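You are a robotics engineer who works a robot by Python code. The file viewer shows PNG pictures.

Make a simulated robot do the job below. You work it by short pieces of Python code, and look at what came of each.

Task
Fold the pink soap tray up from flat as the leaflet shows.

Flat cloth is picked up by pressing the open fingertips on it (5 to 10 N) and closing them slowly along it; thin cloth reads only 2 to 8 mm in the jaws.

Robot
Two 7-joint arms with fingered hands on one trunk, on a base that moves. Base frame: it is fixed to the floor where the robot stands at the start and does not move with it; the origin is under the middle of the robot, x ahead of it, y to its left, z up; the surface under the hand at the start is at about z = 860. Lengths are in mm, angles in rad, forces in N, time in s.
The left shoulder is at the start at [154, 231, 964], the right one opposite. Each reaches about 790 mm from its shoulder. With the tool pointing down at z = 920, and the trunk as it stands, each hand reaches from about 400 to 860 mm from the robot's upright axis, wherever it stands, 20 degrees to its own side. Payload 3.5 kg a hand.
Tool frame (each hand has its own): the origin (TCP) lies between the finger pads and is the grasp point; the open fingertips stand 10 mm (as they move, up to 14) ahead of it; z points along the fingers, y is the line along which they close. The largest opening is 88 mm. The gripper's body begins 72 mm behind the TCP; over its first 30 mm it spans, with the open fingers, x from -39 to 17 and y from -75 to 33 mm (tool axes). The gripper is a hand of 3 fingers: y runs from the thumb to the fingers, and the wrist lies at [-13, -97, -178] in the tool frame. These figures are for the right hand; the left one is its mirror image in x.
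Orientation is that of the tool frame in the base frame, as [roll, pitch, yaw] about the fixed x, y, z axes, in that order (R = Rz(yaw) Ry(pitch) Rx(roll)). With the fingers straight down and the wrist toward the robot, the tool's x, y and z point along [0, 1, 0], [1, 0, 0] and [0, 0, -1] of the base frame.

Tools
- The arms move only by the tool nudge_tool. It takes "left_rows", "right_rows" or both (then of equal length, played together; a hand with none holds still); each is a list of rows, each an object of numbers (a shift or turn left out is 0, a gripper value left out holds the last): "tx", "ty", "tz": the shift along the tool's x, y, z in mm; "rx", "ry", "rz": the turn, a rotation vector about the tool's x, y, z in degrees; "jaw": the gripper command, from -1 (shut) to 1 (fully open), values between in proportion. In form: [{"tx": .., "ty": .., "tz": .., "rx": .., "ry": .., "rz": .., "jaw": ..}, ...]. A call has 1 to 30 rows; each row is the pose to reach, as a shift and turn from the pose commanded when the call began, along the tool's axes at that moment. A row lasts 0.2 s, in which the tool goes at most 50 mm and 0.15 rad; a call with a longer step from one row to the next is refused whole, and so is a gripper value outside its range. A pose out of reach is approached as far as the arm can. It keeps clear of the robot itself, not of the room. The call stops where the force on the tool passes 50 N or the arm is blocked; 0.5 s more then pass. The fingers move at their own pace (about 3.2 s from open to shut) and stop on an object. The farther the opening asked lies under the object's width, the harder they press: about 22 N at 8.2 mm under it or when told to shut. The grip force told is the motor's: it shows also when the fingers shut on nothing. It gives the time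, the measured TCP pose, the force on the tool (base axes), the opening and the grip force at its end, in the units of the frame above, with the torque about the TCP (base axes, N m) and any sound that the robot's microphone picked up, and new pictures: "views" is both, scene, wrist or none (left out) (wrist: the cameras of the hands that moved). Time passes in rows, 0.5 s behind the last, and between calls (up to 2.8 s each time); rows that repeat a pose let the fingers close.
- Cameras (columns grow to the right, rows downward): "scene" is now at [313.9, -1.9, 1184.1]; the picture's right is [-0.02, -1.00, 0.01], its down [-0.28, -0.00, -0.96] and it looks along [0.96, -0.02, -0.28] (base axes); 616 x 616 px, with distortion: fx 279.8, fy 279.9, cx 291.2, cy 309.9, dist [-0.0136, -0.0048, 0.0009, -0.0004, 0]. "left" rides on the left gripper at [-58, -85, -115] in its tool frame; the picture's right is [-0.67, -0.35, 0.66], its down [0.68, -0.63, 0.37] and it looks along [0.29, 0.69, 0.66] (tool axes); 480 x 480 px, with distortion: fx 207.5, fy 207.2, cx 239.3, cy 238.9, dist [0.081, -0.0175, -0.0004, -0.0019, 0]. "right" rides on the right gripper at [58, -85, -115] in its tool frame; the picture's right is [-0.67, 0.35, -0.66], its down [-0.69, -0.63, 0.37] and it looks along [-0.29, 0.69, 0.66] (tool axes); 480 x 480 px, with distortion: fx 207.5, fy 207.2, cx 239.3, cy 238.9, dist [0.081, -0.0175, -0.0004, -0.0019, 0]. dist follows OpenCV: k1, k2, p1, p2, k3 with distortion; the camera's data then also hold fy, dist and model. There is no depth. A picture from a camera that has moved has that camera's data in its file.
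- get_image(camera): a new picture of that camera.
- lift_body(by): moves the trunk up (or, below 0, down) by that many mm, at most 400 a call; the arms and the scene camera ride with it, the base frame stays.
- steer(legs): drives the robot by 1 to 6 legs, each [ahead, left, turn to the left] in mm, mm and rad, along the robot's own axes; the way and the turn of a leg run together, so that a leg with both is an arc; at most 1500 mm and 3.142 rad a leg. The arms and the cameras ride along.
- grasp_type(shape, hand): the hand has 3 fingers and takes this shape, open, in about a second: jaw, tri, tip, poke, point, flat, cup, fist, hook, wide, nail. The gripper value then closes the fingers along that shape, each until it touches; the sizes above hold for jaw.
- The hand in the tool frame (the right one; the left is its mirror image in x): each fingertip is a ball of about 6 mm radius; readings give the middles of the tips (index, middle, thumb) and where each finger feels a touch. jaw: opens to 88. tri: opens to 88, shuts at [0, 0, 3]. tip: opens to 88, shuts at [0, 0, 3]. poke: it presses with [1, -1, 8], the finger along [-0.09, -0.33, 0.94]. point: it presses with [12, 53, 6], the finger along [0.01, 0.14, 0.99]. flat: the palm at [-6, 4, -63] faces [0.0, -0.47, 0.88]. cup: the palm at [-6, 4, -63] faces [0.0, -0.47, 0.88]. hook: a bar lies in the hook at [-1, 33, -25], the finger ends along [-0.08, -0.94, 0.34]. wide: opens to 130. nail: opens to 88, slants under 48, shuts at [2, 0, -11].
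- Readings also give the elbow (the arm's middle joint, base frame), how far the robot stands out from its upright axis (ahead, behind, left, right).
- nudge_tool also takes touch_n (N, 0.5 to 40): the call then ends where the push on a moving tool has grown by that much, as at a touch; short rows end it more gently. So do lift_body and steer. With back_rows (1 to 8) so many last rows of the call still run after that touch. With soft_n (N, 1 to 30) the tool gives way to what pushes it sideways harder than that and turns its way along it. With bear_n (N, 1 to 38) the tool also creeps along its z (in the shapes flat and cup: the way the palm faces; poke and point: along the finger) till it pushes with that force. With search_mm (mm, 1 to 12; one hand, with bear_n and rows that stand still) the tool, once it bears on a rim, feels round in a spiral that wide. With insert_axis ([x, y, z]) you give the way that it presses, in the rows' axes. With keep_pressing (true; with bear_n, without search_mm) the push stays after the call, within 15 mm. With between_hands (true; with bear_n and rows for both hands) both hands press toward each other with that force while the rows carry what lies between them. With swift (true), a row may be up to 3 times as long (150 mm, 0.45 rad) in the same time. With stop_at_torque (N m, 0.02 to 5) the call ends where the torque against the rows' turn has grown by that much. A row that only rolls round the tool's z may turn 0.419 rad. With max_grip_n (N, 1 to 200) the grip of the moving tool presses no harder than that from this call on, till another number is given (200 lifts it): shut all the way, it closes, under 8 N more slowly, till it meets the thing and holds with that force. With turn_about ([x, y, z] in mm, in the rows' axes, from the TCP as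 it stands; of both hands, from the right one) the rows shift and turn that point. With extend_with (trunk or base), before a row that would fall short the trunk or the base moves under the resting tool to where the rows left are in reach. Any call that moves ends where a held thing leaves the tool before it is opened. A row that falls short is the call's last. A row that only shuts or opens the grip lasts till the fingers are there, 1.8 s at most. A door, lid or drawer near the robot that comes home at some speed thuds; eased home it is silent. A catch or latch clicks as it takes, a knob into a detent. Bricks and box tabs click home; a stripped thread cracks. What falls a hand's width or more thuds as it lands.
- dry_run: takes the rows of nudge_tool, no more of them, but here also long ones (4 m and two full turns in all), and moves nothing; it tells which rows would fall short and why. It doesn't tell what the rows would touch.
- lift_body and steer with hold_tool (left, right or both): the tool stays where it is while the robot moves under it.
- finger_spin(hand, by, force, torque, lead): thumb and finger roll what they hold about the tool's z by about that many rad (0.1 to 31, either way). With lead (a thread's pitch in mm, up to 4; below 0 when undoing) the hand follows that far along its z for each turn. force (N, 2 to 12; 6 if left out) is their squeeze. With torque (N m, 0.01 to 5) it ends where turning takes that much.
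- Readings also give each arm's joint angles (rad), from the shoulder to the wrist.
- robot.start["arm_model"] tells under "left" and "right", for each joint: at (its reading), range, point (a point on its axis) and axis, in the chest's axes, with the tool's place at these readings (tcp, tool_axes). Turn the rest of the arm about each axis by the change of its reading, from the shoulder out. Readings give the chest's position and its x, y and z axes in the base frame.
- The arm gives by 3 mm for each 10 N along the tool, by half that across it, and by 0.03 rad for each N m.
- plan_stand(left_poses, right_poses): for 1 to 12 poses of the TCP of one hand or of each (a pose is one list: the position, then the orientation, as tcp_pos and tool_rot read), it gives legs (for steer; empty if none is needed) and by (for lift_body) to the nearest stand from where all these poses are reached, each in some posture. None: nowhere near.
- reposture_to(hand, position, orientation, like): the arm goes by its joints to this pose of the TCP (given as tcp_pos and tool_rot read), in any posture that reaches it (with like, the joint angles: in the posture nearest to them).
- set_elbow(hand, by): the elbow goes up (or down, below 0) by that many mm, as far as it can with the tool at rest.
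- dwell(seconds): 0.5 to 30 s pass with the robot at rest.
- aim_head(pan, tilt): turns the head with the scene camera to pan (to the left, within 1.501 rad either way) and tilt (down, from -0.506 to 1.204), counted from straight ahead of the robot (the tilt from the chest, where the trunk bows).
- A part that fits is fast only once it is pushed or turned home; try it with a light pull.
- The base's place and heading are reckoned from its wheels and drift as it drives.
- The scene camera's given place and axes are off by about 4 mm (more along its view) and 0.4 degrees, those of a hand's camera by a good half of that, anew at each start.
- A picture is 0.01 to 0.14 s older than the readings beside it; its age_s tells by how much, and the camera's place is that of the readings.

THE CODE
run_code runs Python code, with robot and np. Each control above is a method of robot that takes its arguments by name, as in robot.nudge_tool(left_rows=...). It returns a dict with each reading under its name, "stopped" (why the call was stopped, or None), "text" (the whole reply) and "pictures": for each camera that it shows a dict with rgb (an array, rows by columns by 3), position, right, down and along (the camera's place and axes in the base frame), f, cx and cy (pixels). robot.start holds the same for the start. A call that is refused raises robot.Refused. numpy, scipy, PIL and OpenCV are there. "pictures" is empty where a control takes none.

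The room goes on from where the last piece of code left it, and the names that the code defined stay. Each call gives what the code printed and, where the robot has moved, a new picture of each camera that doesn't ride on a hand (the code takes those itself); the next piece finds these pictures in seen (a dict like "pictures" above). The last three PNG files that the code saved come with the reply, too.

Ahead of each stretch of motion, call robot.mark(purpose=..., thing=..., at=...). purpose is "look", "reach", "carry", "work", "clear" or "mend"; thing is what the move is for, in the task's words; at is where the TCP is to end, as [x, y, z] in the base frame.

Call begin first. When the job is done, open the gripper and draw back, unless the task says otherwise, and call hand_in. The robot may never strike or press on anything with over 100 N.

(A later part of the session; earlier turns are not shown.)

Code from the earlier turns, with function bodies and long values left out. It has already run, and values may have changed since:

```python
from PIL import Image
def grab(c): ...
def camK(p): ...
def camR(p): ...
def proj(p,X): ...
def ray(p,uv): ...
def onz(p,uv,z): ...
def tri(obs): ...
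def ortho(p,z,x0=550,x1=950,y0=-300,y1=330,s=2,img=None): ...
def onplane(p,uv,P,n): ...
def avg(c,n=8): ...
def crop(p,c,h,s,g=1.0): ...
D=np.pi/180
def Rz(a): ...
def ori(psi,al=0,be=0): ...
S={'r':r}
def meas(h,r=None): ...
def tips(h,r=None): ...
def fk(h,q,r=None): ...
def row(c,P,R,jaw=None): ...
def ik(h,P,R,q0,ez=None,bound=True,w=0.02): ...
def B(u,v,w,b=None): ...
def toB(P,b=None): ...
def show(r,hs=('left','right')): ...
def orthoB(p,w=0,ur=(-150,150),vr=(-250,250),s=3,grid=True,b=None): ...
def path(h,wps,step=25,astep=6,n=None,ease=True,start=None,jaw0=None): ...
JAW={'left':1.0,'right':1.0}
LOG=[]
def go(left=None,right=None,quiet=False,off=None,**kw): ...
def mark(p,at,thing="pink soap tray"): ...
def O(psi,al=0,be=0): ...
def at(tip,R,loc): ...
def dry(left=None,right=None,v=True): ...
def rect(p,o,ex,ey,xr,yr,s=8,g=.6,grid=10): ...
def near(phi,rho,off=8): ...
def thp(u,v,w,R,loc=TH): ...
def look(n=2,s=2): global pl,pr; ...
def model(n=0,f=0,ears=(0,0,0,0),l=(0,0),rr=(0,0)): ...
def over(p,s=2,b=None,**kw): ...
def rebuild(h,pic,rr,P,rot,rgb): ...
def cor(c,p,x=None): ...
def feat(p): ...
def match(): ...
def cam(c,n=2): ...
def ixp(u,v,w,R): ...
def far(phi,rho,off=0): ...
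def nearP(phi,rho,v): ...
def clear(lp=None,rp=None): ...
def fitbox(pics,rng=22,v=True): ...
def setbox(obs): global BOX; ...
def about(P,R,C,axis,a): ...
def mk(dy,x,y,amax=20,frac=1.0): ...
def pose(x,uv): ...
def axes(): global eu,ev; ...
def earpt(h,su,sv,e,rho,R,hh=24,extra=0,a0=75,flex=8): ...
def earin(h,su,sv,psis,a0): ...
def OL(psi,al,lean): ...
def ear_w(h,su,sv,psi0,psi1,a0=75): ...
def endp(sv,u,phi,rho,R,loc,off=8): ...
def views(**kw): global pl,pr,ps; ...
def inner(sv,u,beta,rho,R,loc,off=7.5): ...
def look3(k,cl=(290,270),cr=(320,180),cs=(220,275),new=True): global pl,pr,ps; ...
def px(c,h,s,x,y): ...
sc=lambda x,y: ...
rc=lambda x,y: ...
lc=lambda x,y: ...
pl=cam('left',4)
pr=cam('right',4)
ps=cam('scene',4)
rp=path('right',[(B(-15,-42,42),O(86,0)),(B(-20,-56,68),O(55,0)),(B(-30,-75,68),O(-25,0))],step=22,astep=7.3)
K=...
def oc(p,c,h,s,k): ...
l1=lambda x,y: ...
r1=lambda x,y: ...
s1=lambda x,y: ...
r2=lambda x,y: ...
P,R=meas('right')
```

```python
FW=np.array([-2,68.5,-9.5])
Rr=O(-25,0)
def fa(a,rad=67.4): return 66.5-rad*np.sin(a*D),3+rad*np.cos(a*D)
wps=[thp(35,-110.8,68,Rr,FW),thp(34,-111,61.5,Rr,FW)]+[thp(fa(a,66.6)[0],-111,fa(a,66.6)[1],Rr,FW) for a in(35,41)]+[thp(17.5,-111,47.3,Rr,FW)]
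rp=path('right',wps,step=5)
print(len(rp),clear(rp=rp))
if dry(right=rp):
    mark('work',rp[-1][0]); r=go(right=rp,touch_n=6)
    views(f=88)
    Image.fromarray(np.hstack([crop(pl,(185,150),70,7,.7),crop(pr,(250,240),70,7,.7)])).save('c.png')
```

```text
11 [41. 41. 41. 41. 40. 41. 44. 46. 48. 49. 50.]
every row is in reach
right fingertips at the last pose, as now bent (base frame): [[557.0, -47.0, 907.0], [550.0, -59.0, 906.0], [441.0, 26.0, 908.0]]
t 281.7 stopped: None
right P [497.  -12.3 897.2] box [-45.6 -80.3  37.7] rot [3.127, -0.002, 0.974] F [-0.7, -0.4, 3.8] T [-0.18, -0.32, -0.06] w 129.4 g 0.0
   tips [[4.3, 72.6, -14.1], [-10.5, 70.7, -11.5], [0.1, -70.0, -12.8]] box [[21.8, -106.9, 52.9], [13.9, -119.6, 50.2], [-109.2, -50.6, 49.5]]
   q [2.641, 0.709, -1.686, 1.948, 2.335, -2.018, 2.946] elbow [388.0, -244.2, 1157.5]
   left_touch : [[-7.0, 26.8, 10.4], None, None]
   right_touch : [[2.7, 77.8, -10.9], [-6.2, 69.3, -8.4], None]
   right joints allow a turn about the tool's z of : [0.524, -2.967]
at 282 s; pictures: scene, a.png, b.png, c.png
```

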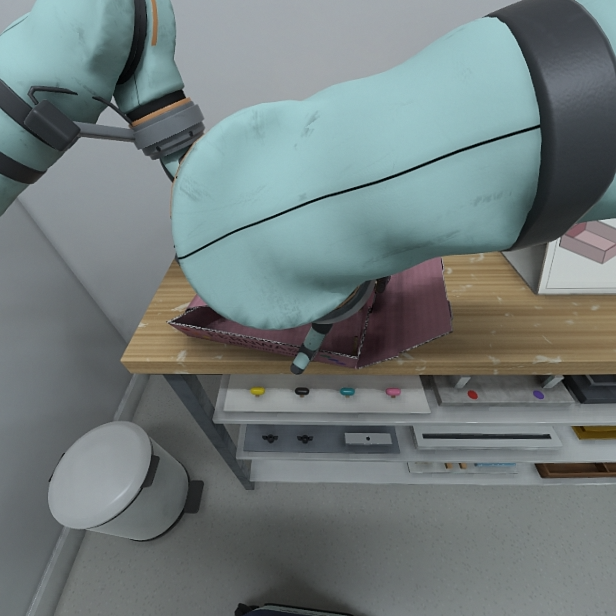

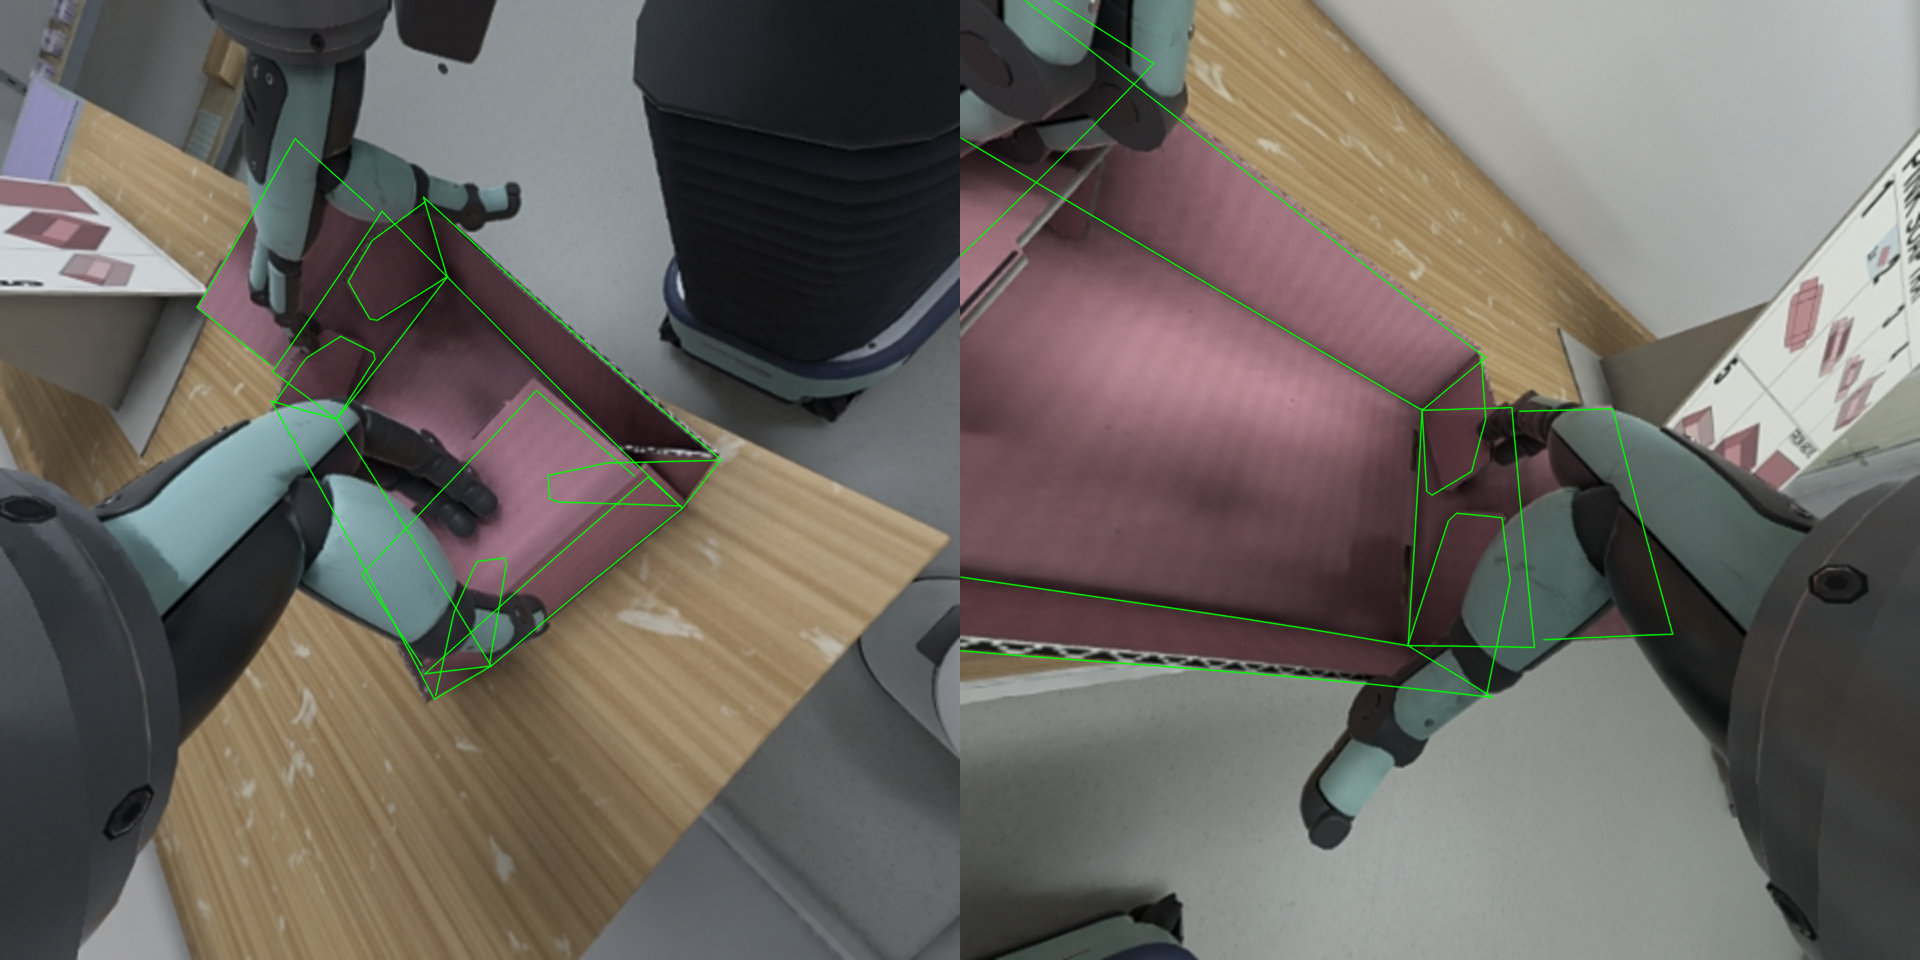

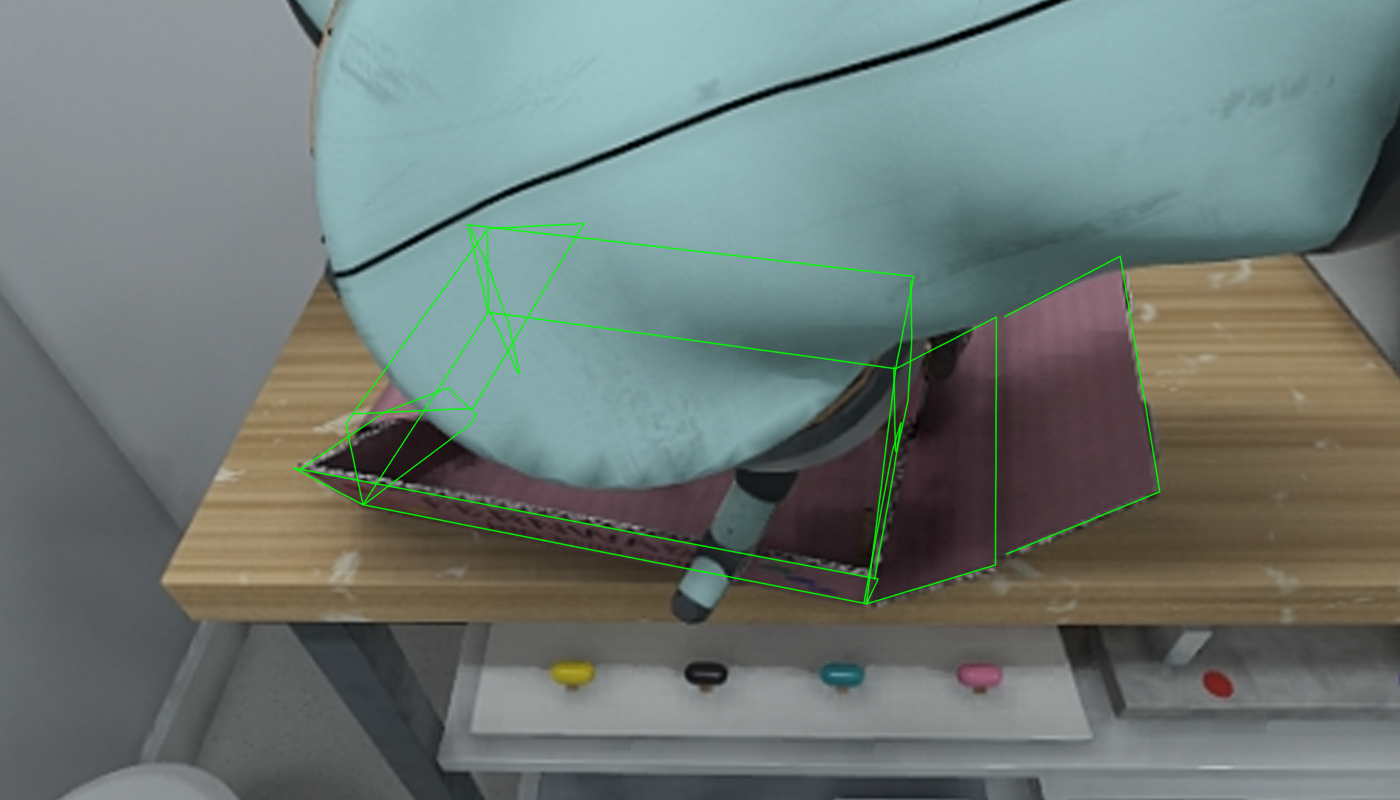

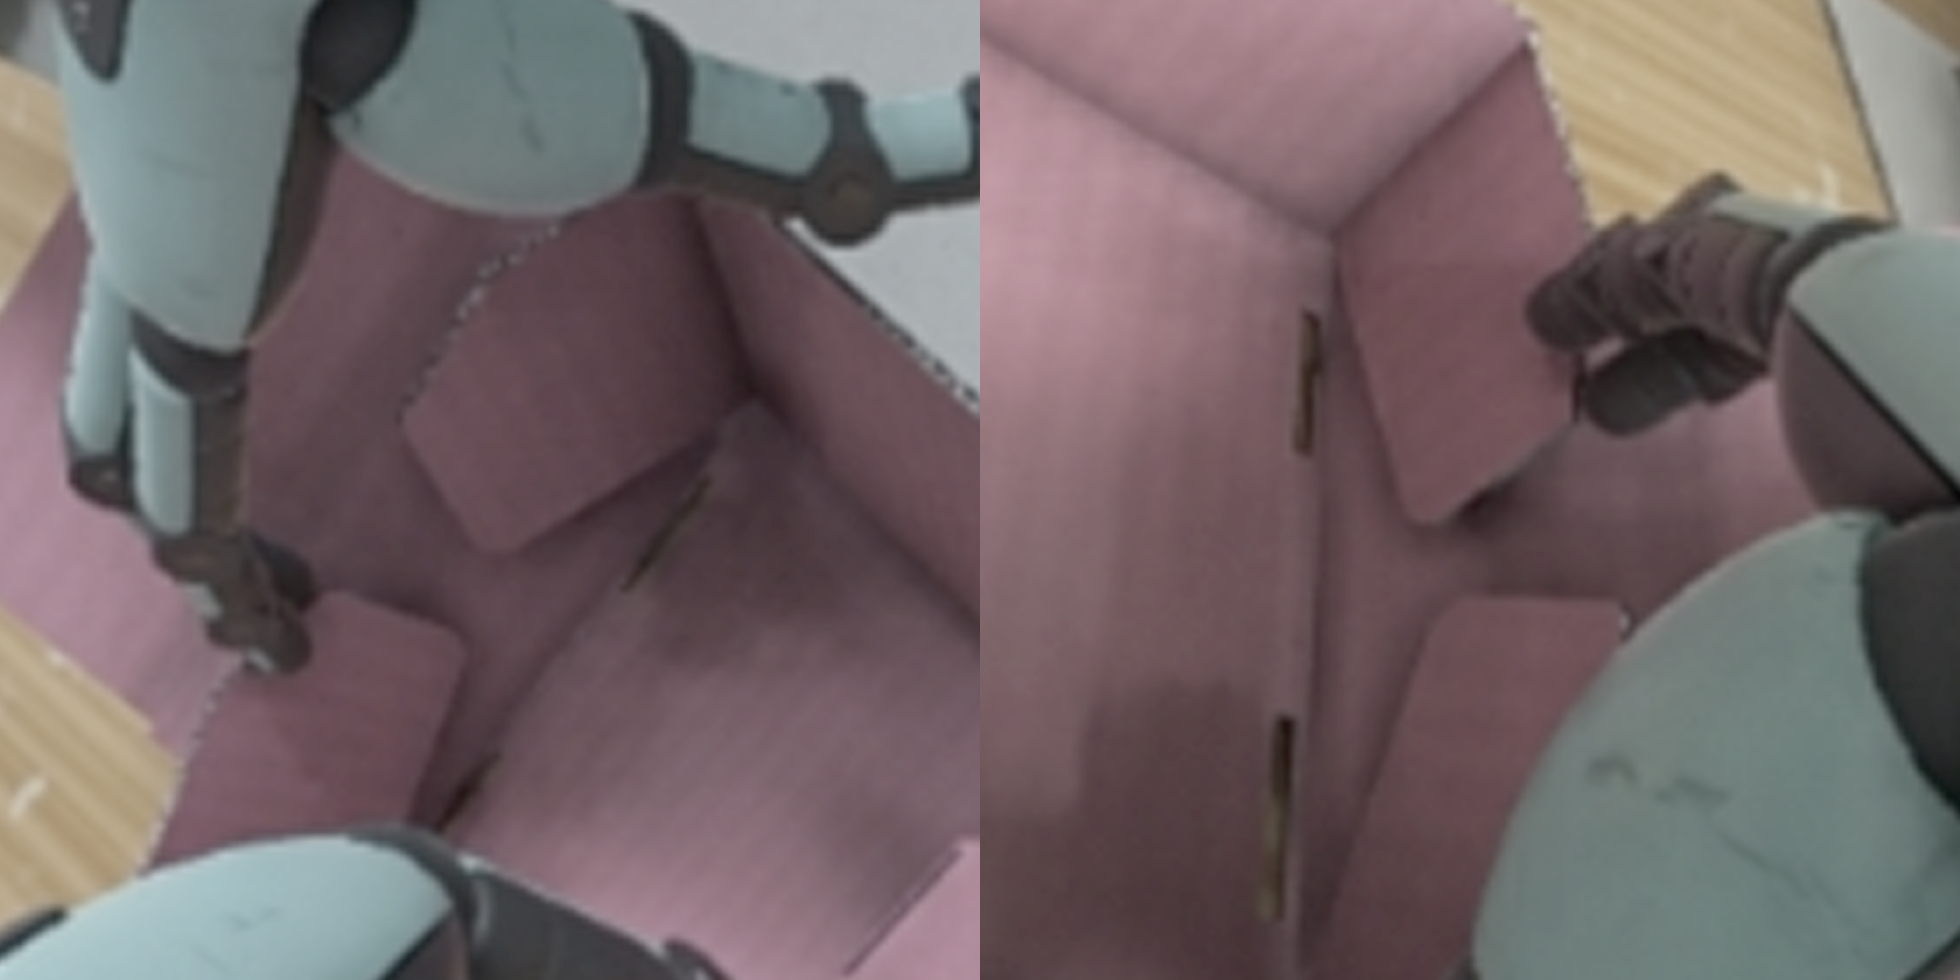

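```python
def FWj(j):
    y=(65*(j+1)+11)/2; return np.array([-2,y,2.5-14*(max(y-50,0)/20.5)**1.4])
P,R=meas('right'); f0=toB(P+R@FWj(1)); print(f0)
f1=np.array([14,-109.5,45.]); rp=[]
for i in range(1,10):
    x=i/9; j=1-0.52*x; f=f0+(f1-f0)*x
    rp.append(thp(*f,O(-25,1.0*x),FWj(j))+(j,))
print(clear(rp=rp))
if dry(right=rp):
    mark('work',rp[-1][0]); r=go(right=rp)
    views(f=87,n=85,ears=(120,88,120,82),l=(106,62))
    Image.fromarray(np.hstack([crop(pl,(185,150),70,7,.7),crop(pr,(240,280),98,5,.7)])).save('c.png')
```

```text
[  17.29 -111.78   50.22]
[51. 50. 49. 48. 47. 47. 46. 45. 44.]
every row is in reach
right fingertips at the last pose, as now bent (base frame): [[572.0, -56.0, 917.0], [562.0, -68.0, 915.0], [452.0, 20.0, 922.0]]
t 284.3 stopped: None
right P [508.5 -19.2 905.9] box [-33.2 -85.2  46.4] rot [-3.112, 0.0, 0.975] F [-0.5, 0.1, 0.1] T [0.02, 0.03, -0.01] w 102.4 g 9.6
   tips [[5.6, 54.2, -0.1], [-10.0, 54.3, -0.1], [-0.5, -59.1, -3.7]] box [[18.3, -103.0, 44.9], [11.9, -117.2, 44.9], [-86.8, -60.9, 51.8]]
   q [2.609, 0.752, -1.651, 1.913, 2.354, -2.039, 2.887] elbow [390.1, -259.7, 1149.9]
   left_touch : [[-5.9, 26.8, 9.3], [5.9, 31.5, 7.1], None]
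   right_touch : [None, None, [2.4, -53.4, -1.8]]
   right joints allow a turn about the tool's z of : [0.524, -2.793]
at 285 s; pictures: scene, a.png, b.png, c.png
```

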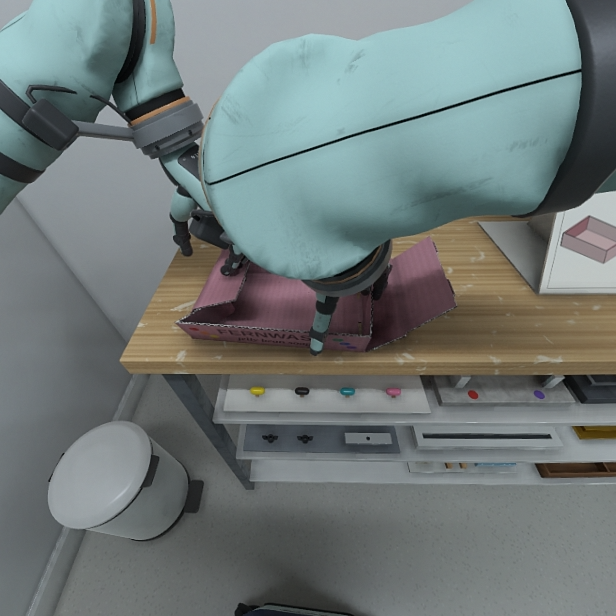

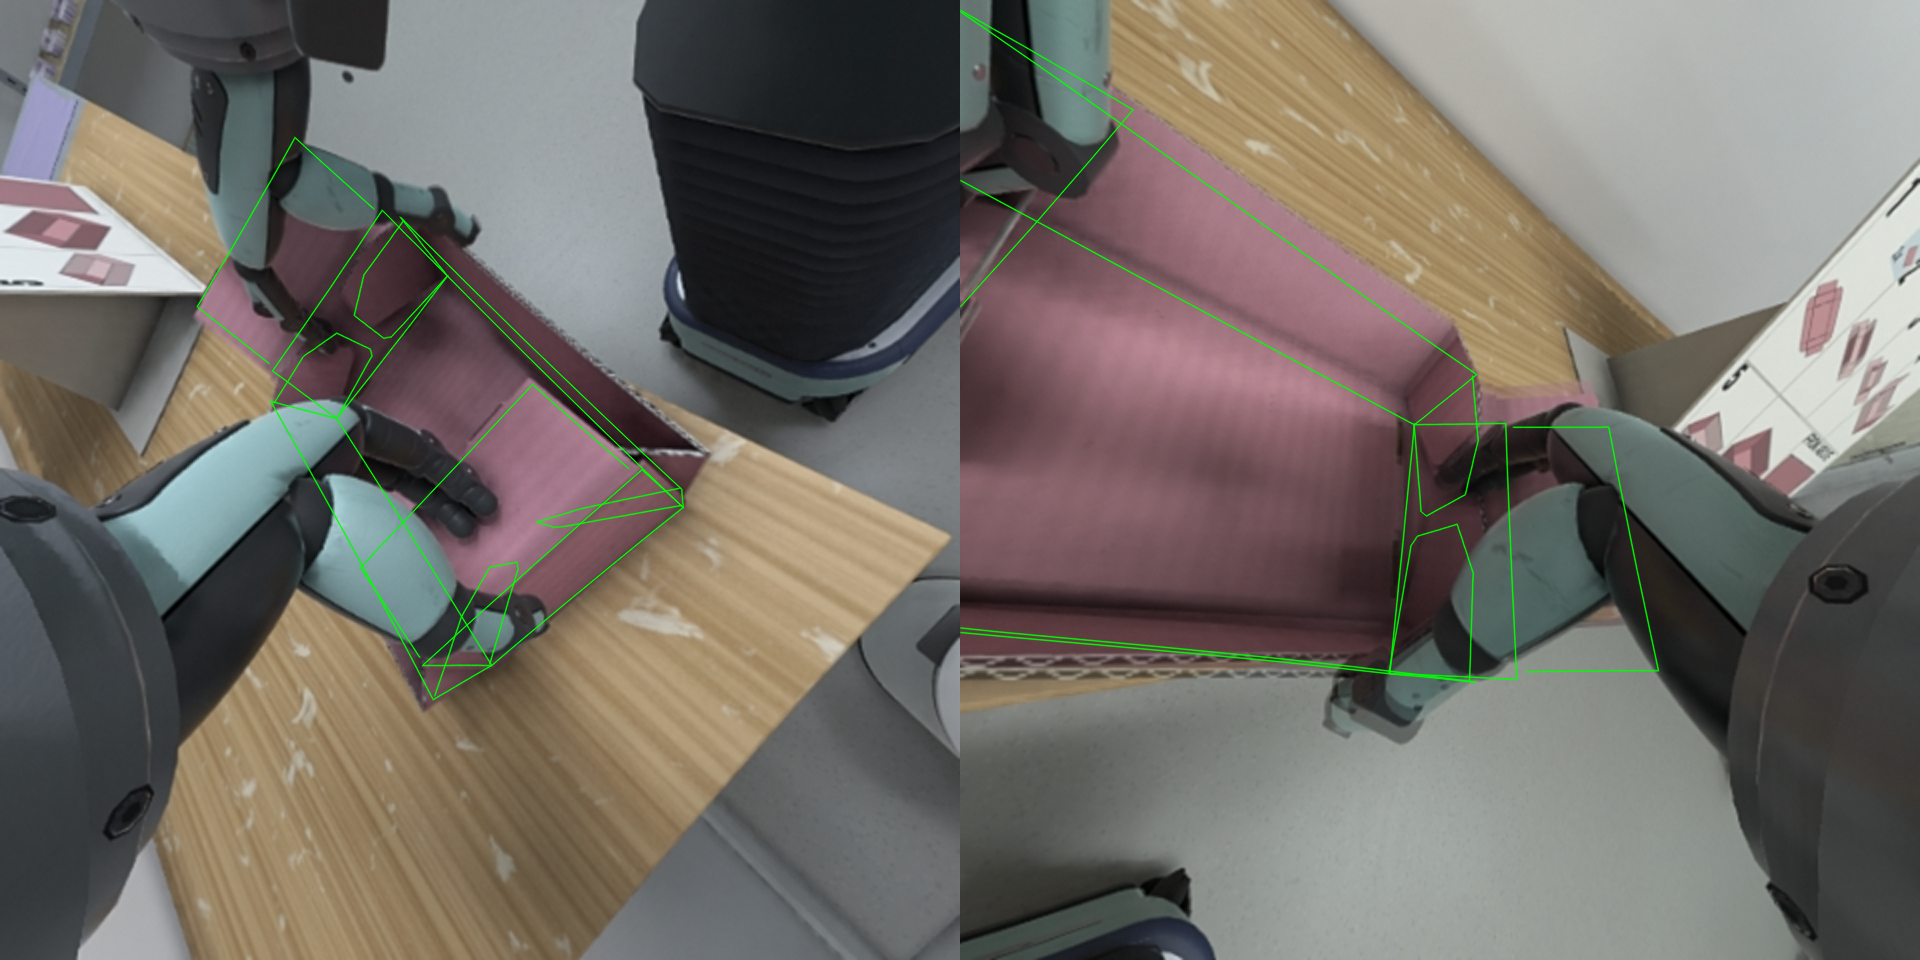

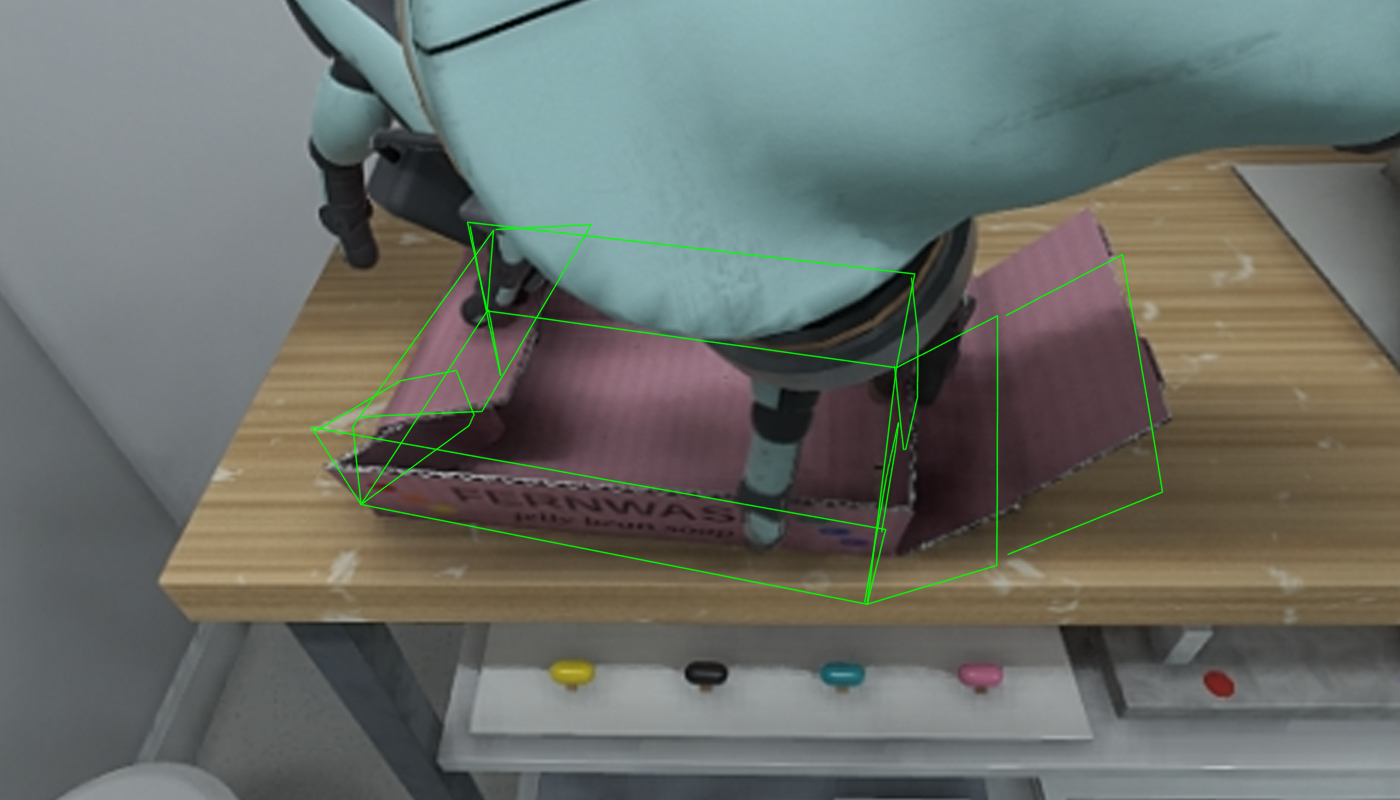

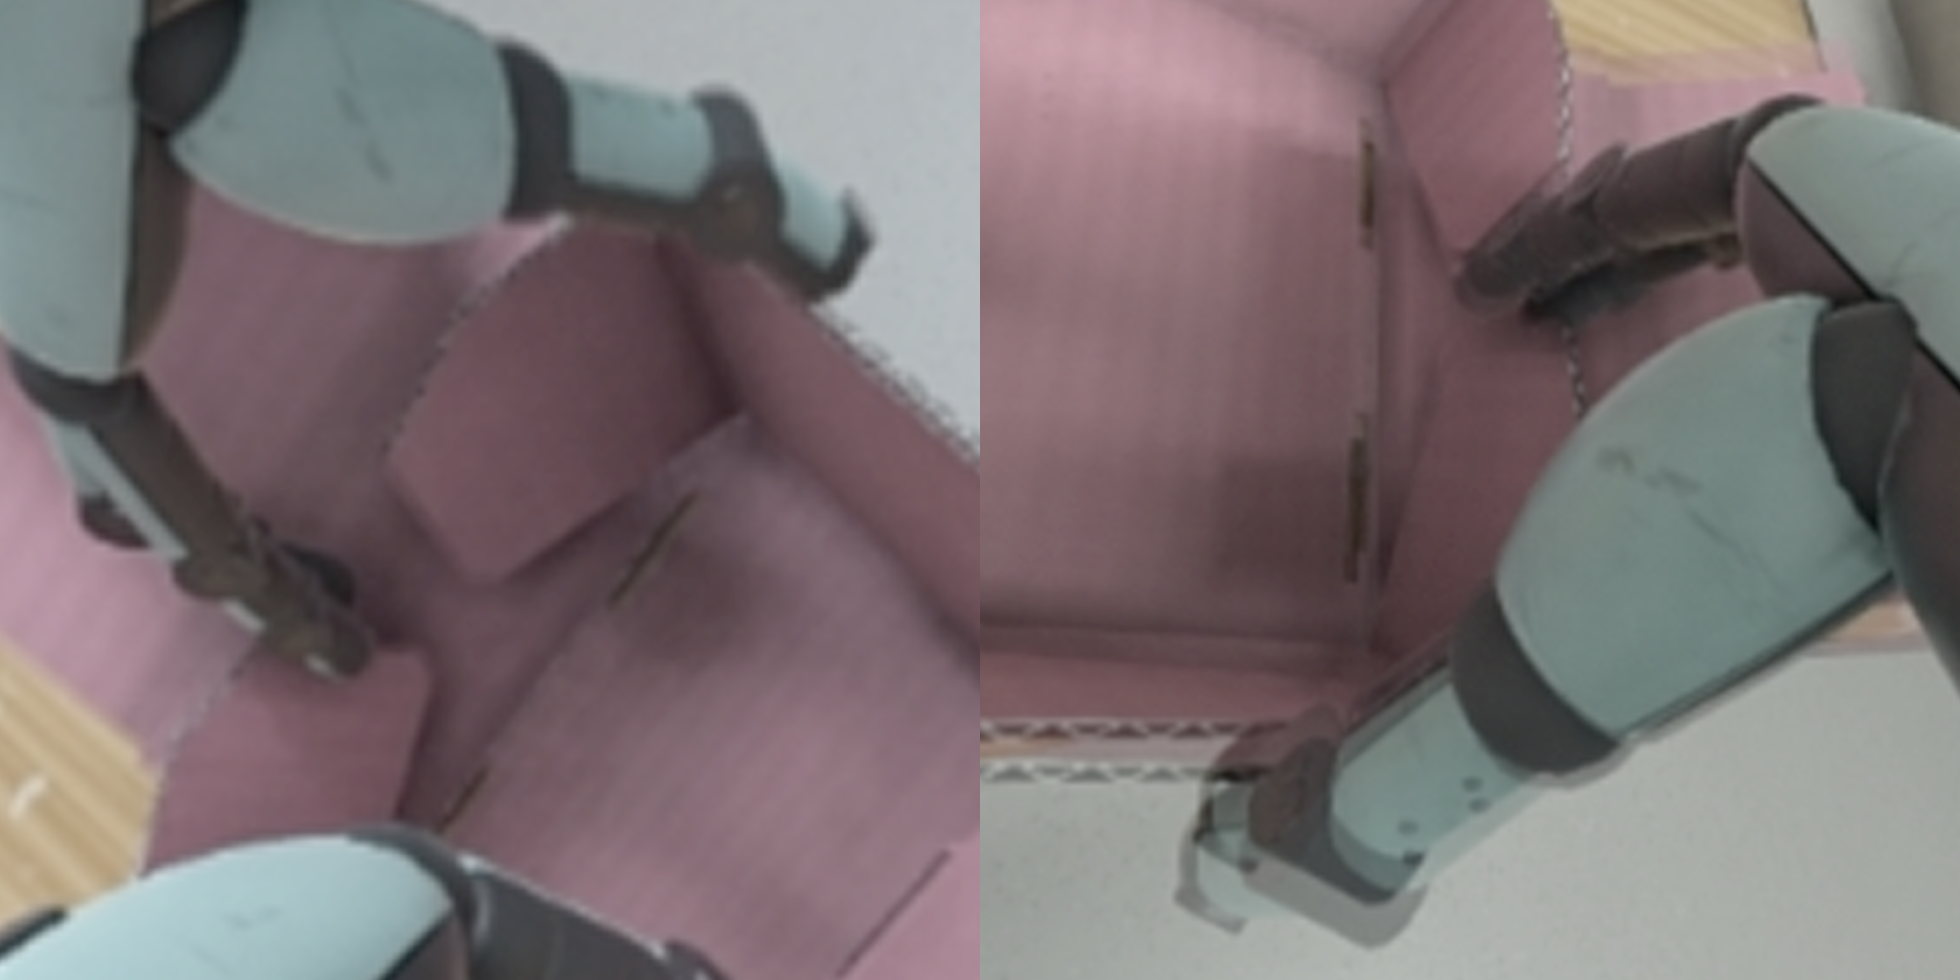

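```python
r=robot.get_image(camera='right'); print(list(r.keys()))
if 'right_fingertips' not in r: r=robot.dwell(seconds=0.5)
S['r']=r; show(r)
pl=cam('left',3);pr=cam('right',3);ps=cam('scene',3)
obs=fitbox([pl,pr,ps],34)
Image.fromarray(np.hstack([crop(pl,(240,240),240,2,.8),crop(pr,(240,240),240,2,.8)])).save('a.png')
Image.fromarray(crop(ps,(310,300),160,4,.8)[300:1000]).save('b.png')
```

```text
['stopped', 'text', 'taken', 'pictures']
t 285.7 stopped: None
left P [563.5 143.  940.5] box [-4.9 83.7 81. ] rot [-2.791, 0.001, -0.166] F [1.1, -0.2, 1.2] T [-0.06, -0.01, 0.01] w 37.1 g 0.2
   tips [[-5.0, 25.7, 4.1], [8.8, 25.0, 2.8], [0.1, -26.4, 2.9]] box [[-10.0, 61.0, 68.3], [3.8, 61.1, 69.8], [-4.7, 109.5, 87.3]]
   q [1.946, 1.004, -0.848, 1.536, 2.724, -2.285, 0.192] elbow [416.9, 371.4, 1011.0]
right P [508.7 -19.1 905.8] box [-33.  -85.1  46.3] rot [-3.112, 0.0, 0.975] F [0.5, 0.6, 0.2] T [-0.01, 0.03, 0.02] w 95.9 g 0.1
   tips [[4.9, 53.2, -0.1], [-9.0, 53.8, 1.6], [-0.2, -54.4, -1.1]] box [[17.3, -103.1, 44.8], [12.0, -115.9, 43.1], [-82.3, -62.4, 49.0]]
   q [2.609, 0.752, -1.653, 1.913, 2.354, -2.039, 2.887] elbow [390.2, -258.0, 1154.3]
   left_mean force : [0.46, 0.37, 1.11]
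   left_touch : [None, [10.3, 40.1, -0.6], None]
   right_mean force : [0.28, -0.18, 0.18]
[[ -35.  -101.4  -12.7 -104.6    0.7]
 [ -35.  -101.4  -11.4 -103.2    0.8]
 [  35.  -101.4   59.3  -94.2    0.9]
 [ -35.  -101.4  -10.7 -104.6    0.8]]
at 286 s; pictures: scene, a.png, b.png
```

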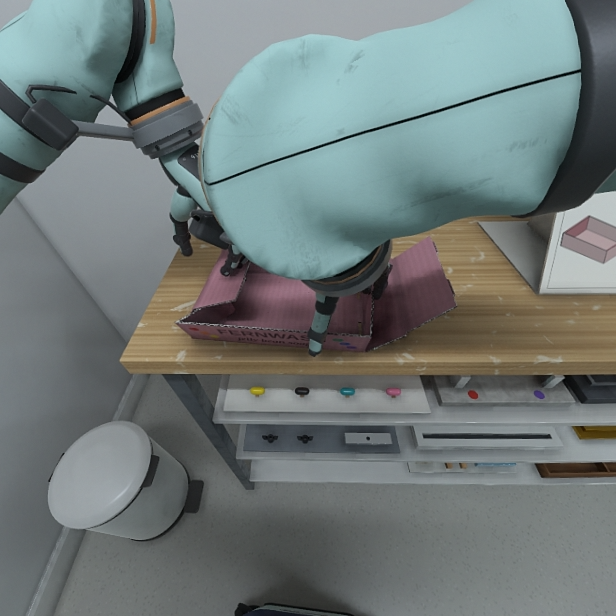

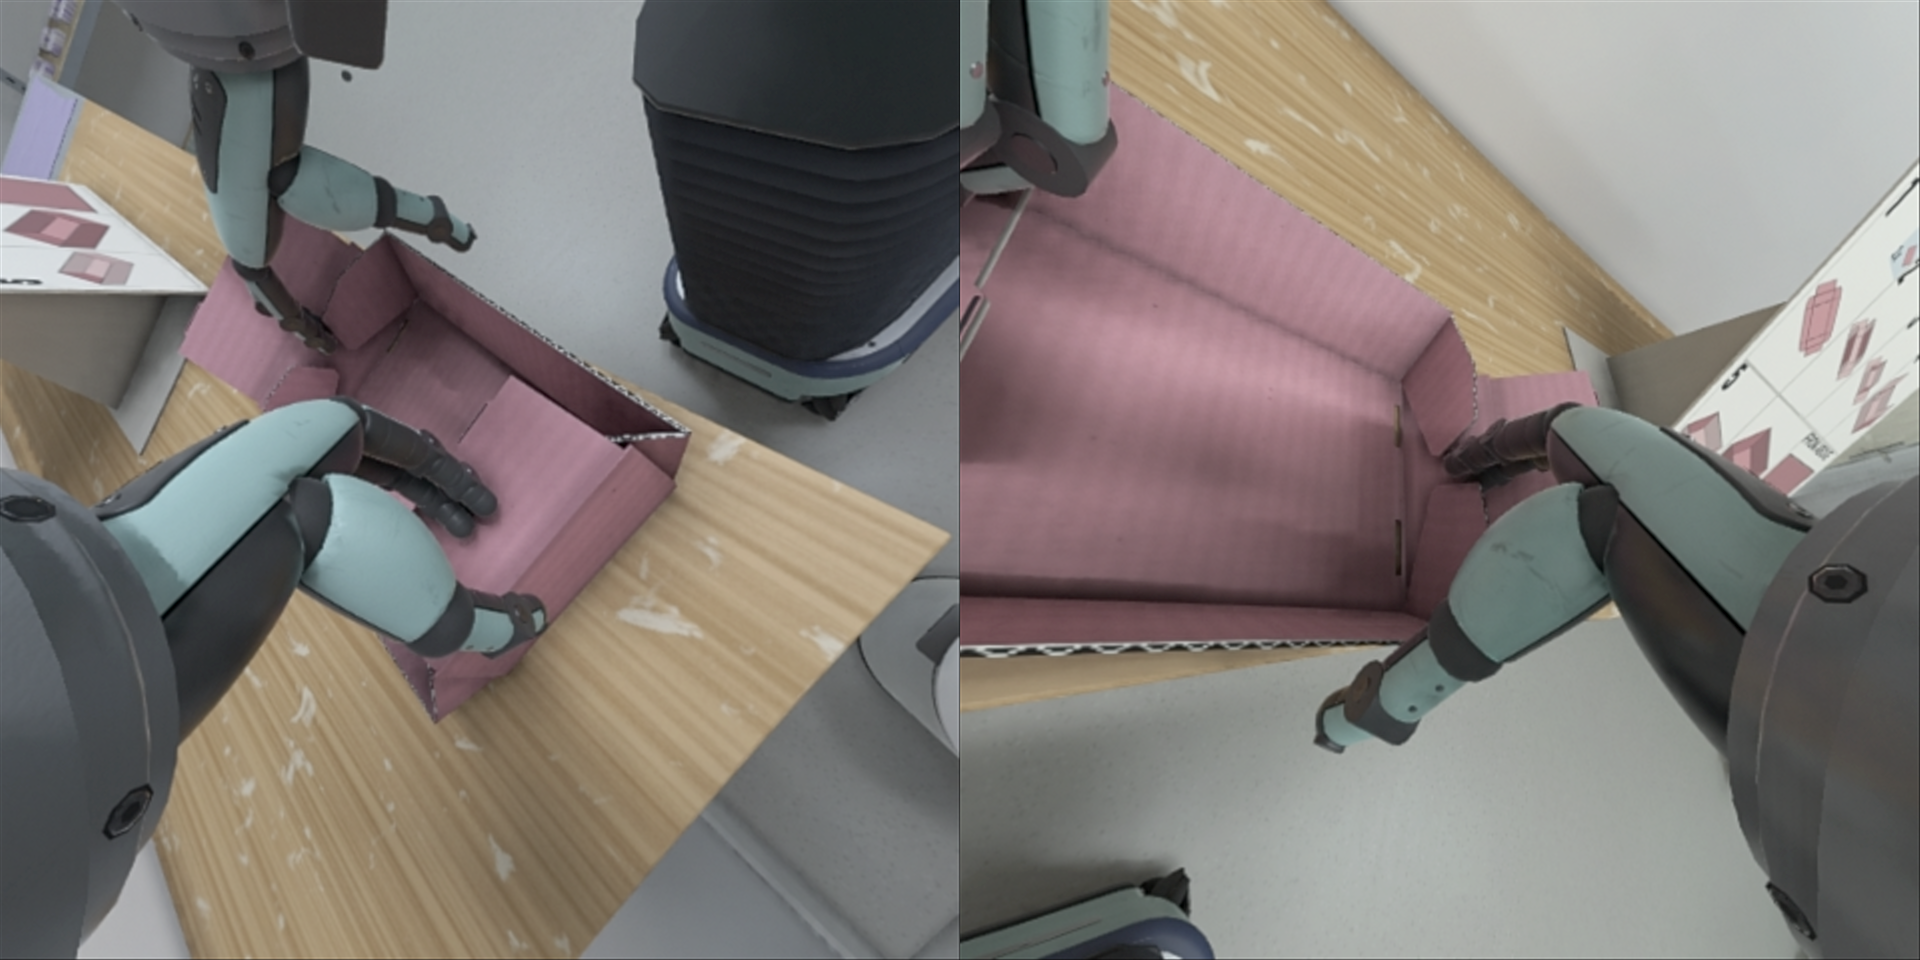

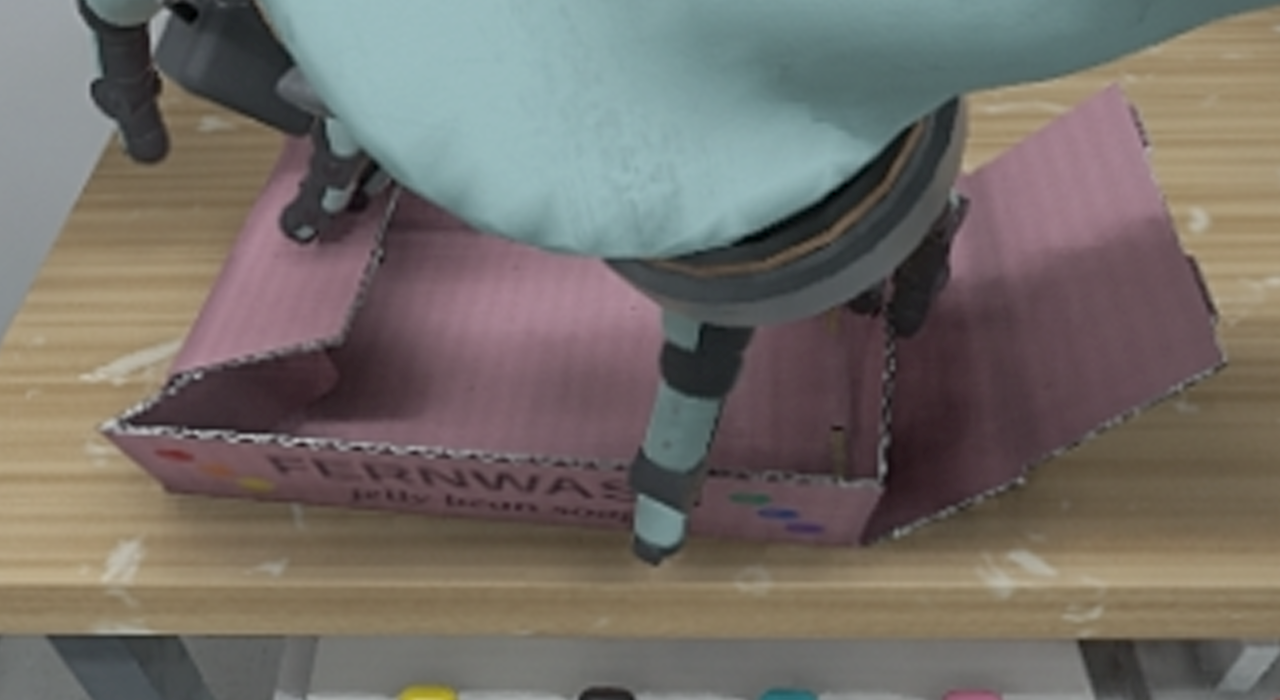

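```python
setbox(obs); axes()
L2=lambda x,y:(x/2,y/2); R2=lambda x,y:((x-960)/2,y/2); S2=lambda x,y:px((310,300),160,4,x,y+300)
for nm,o in [('near wall top left',[(pl,L2(690,433)),(ps,S2(105,428))]),('floor near left',[(pl,L2(676,483)),(ps,S2(168,490))]),('near top right',[(pl,L2(388,231)),(ps,S2(882,482))]),('floor near right',[(pl,L2(418,298)),(ps,S2(862,543)),(pr,R2(1404,611))]),
  ('inner tip near',[(pl,L2(510,375)),(ps,S2(341,343))]),('end top near',[(pl,L2(632,446)),(ps,S2(168,386))]),('rflap near',[(ps,S2(1225,365)),(pr,R2(1680,610))]),('rflap far',[(ps,S2(1118,85)),(pr,R2(1590,372)),(pl,L2(180,355))])]:
    X,e=tri(o); print(nm,toB(X).round(1),e)
K=dict(n=74,f=74,ears=(125,88,125,82),l=(104,62),rr=(45,3)); views()
```

```text
[9.46 1.18 7.94] [ 1.5  0.5  0.2 -0.8 -1.2 -0.2 -0.5  0.5] {'c': array([564.43,  59.26, 859.5 ]), 'th': np.float64(-1.2990703515392488)}
near wall top left [-81.6 102.2  49.1] [1.5, 1.5]
floor near left [-66.4 104.2   2.3] [1.0, 1.0]
near top right [ -83.5 -103.1   49.1] [1.8, 1.8]
floor near right [ -65.1 -106.7   -0.8] [1.3, 1.1, 1.7]
inner tip near [-61.3  36.6  67.3] [0.1, 0.1]
end top near [-66.2  89.5  50.2] [1.4, 1.4]
rflap near [ -74.1 -172.8   91.4] [1.7, 1.7]
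rflap far [  60.3 -182.1   77.3] [0.6, 1.7, 1.2]
at 286 s; pictures: a.png, b.png
```

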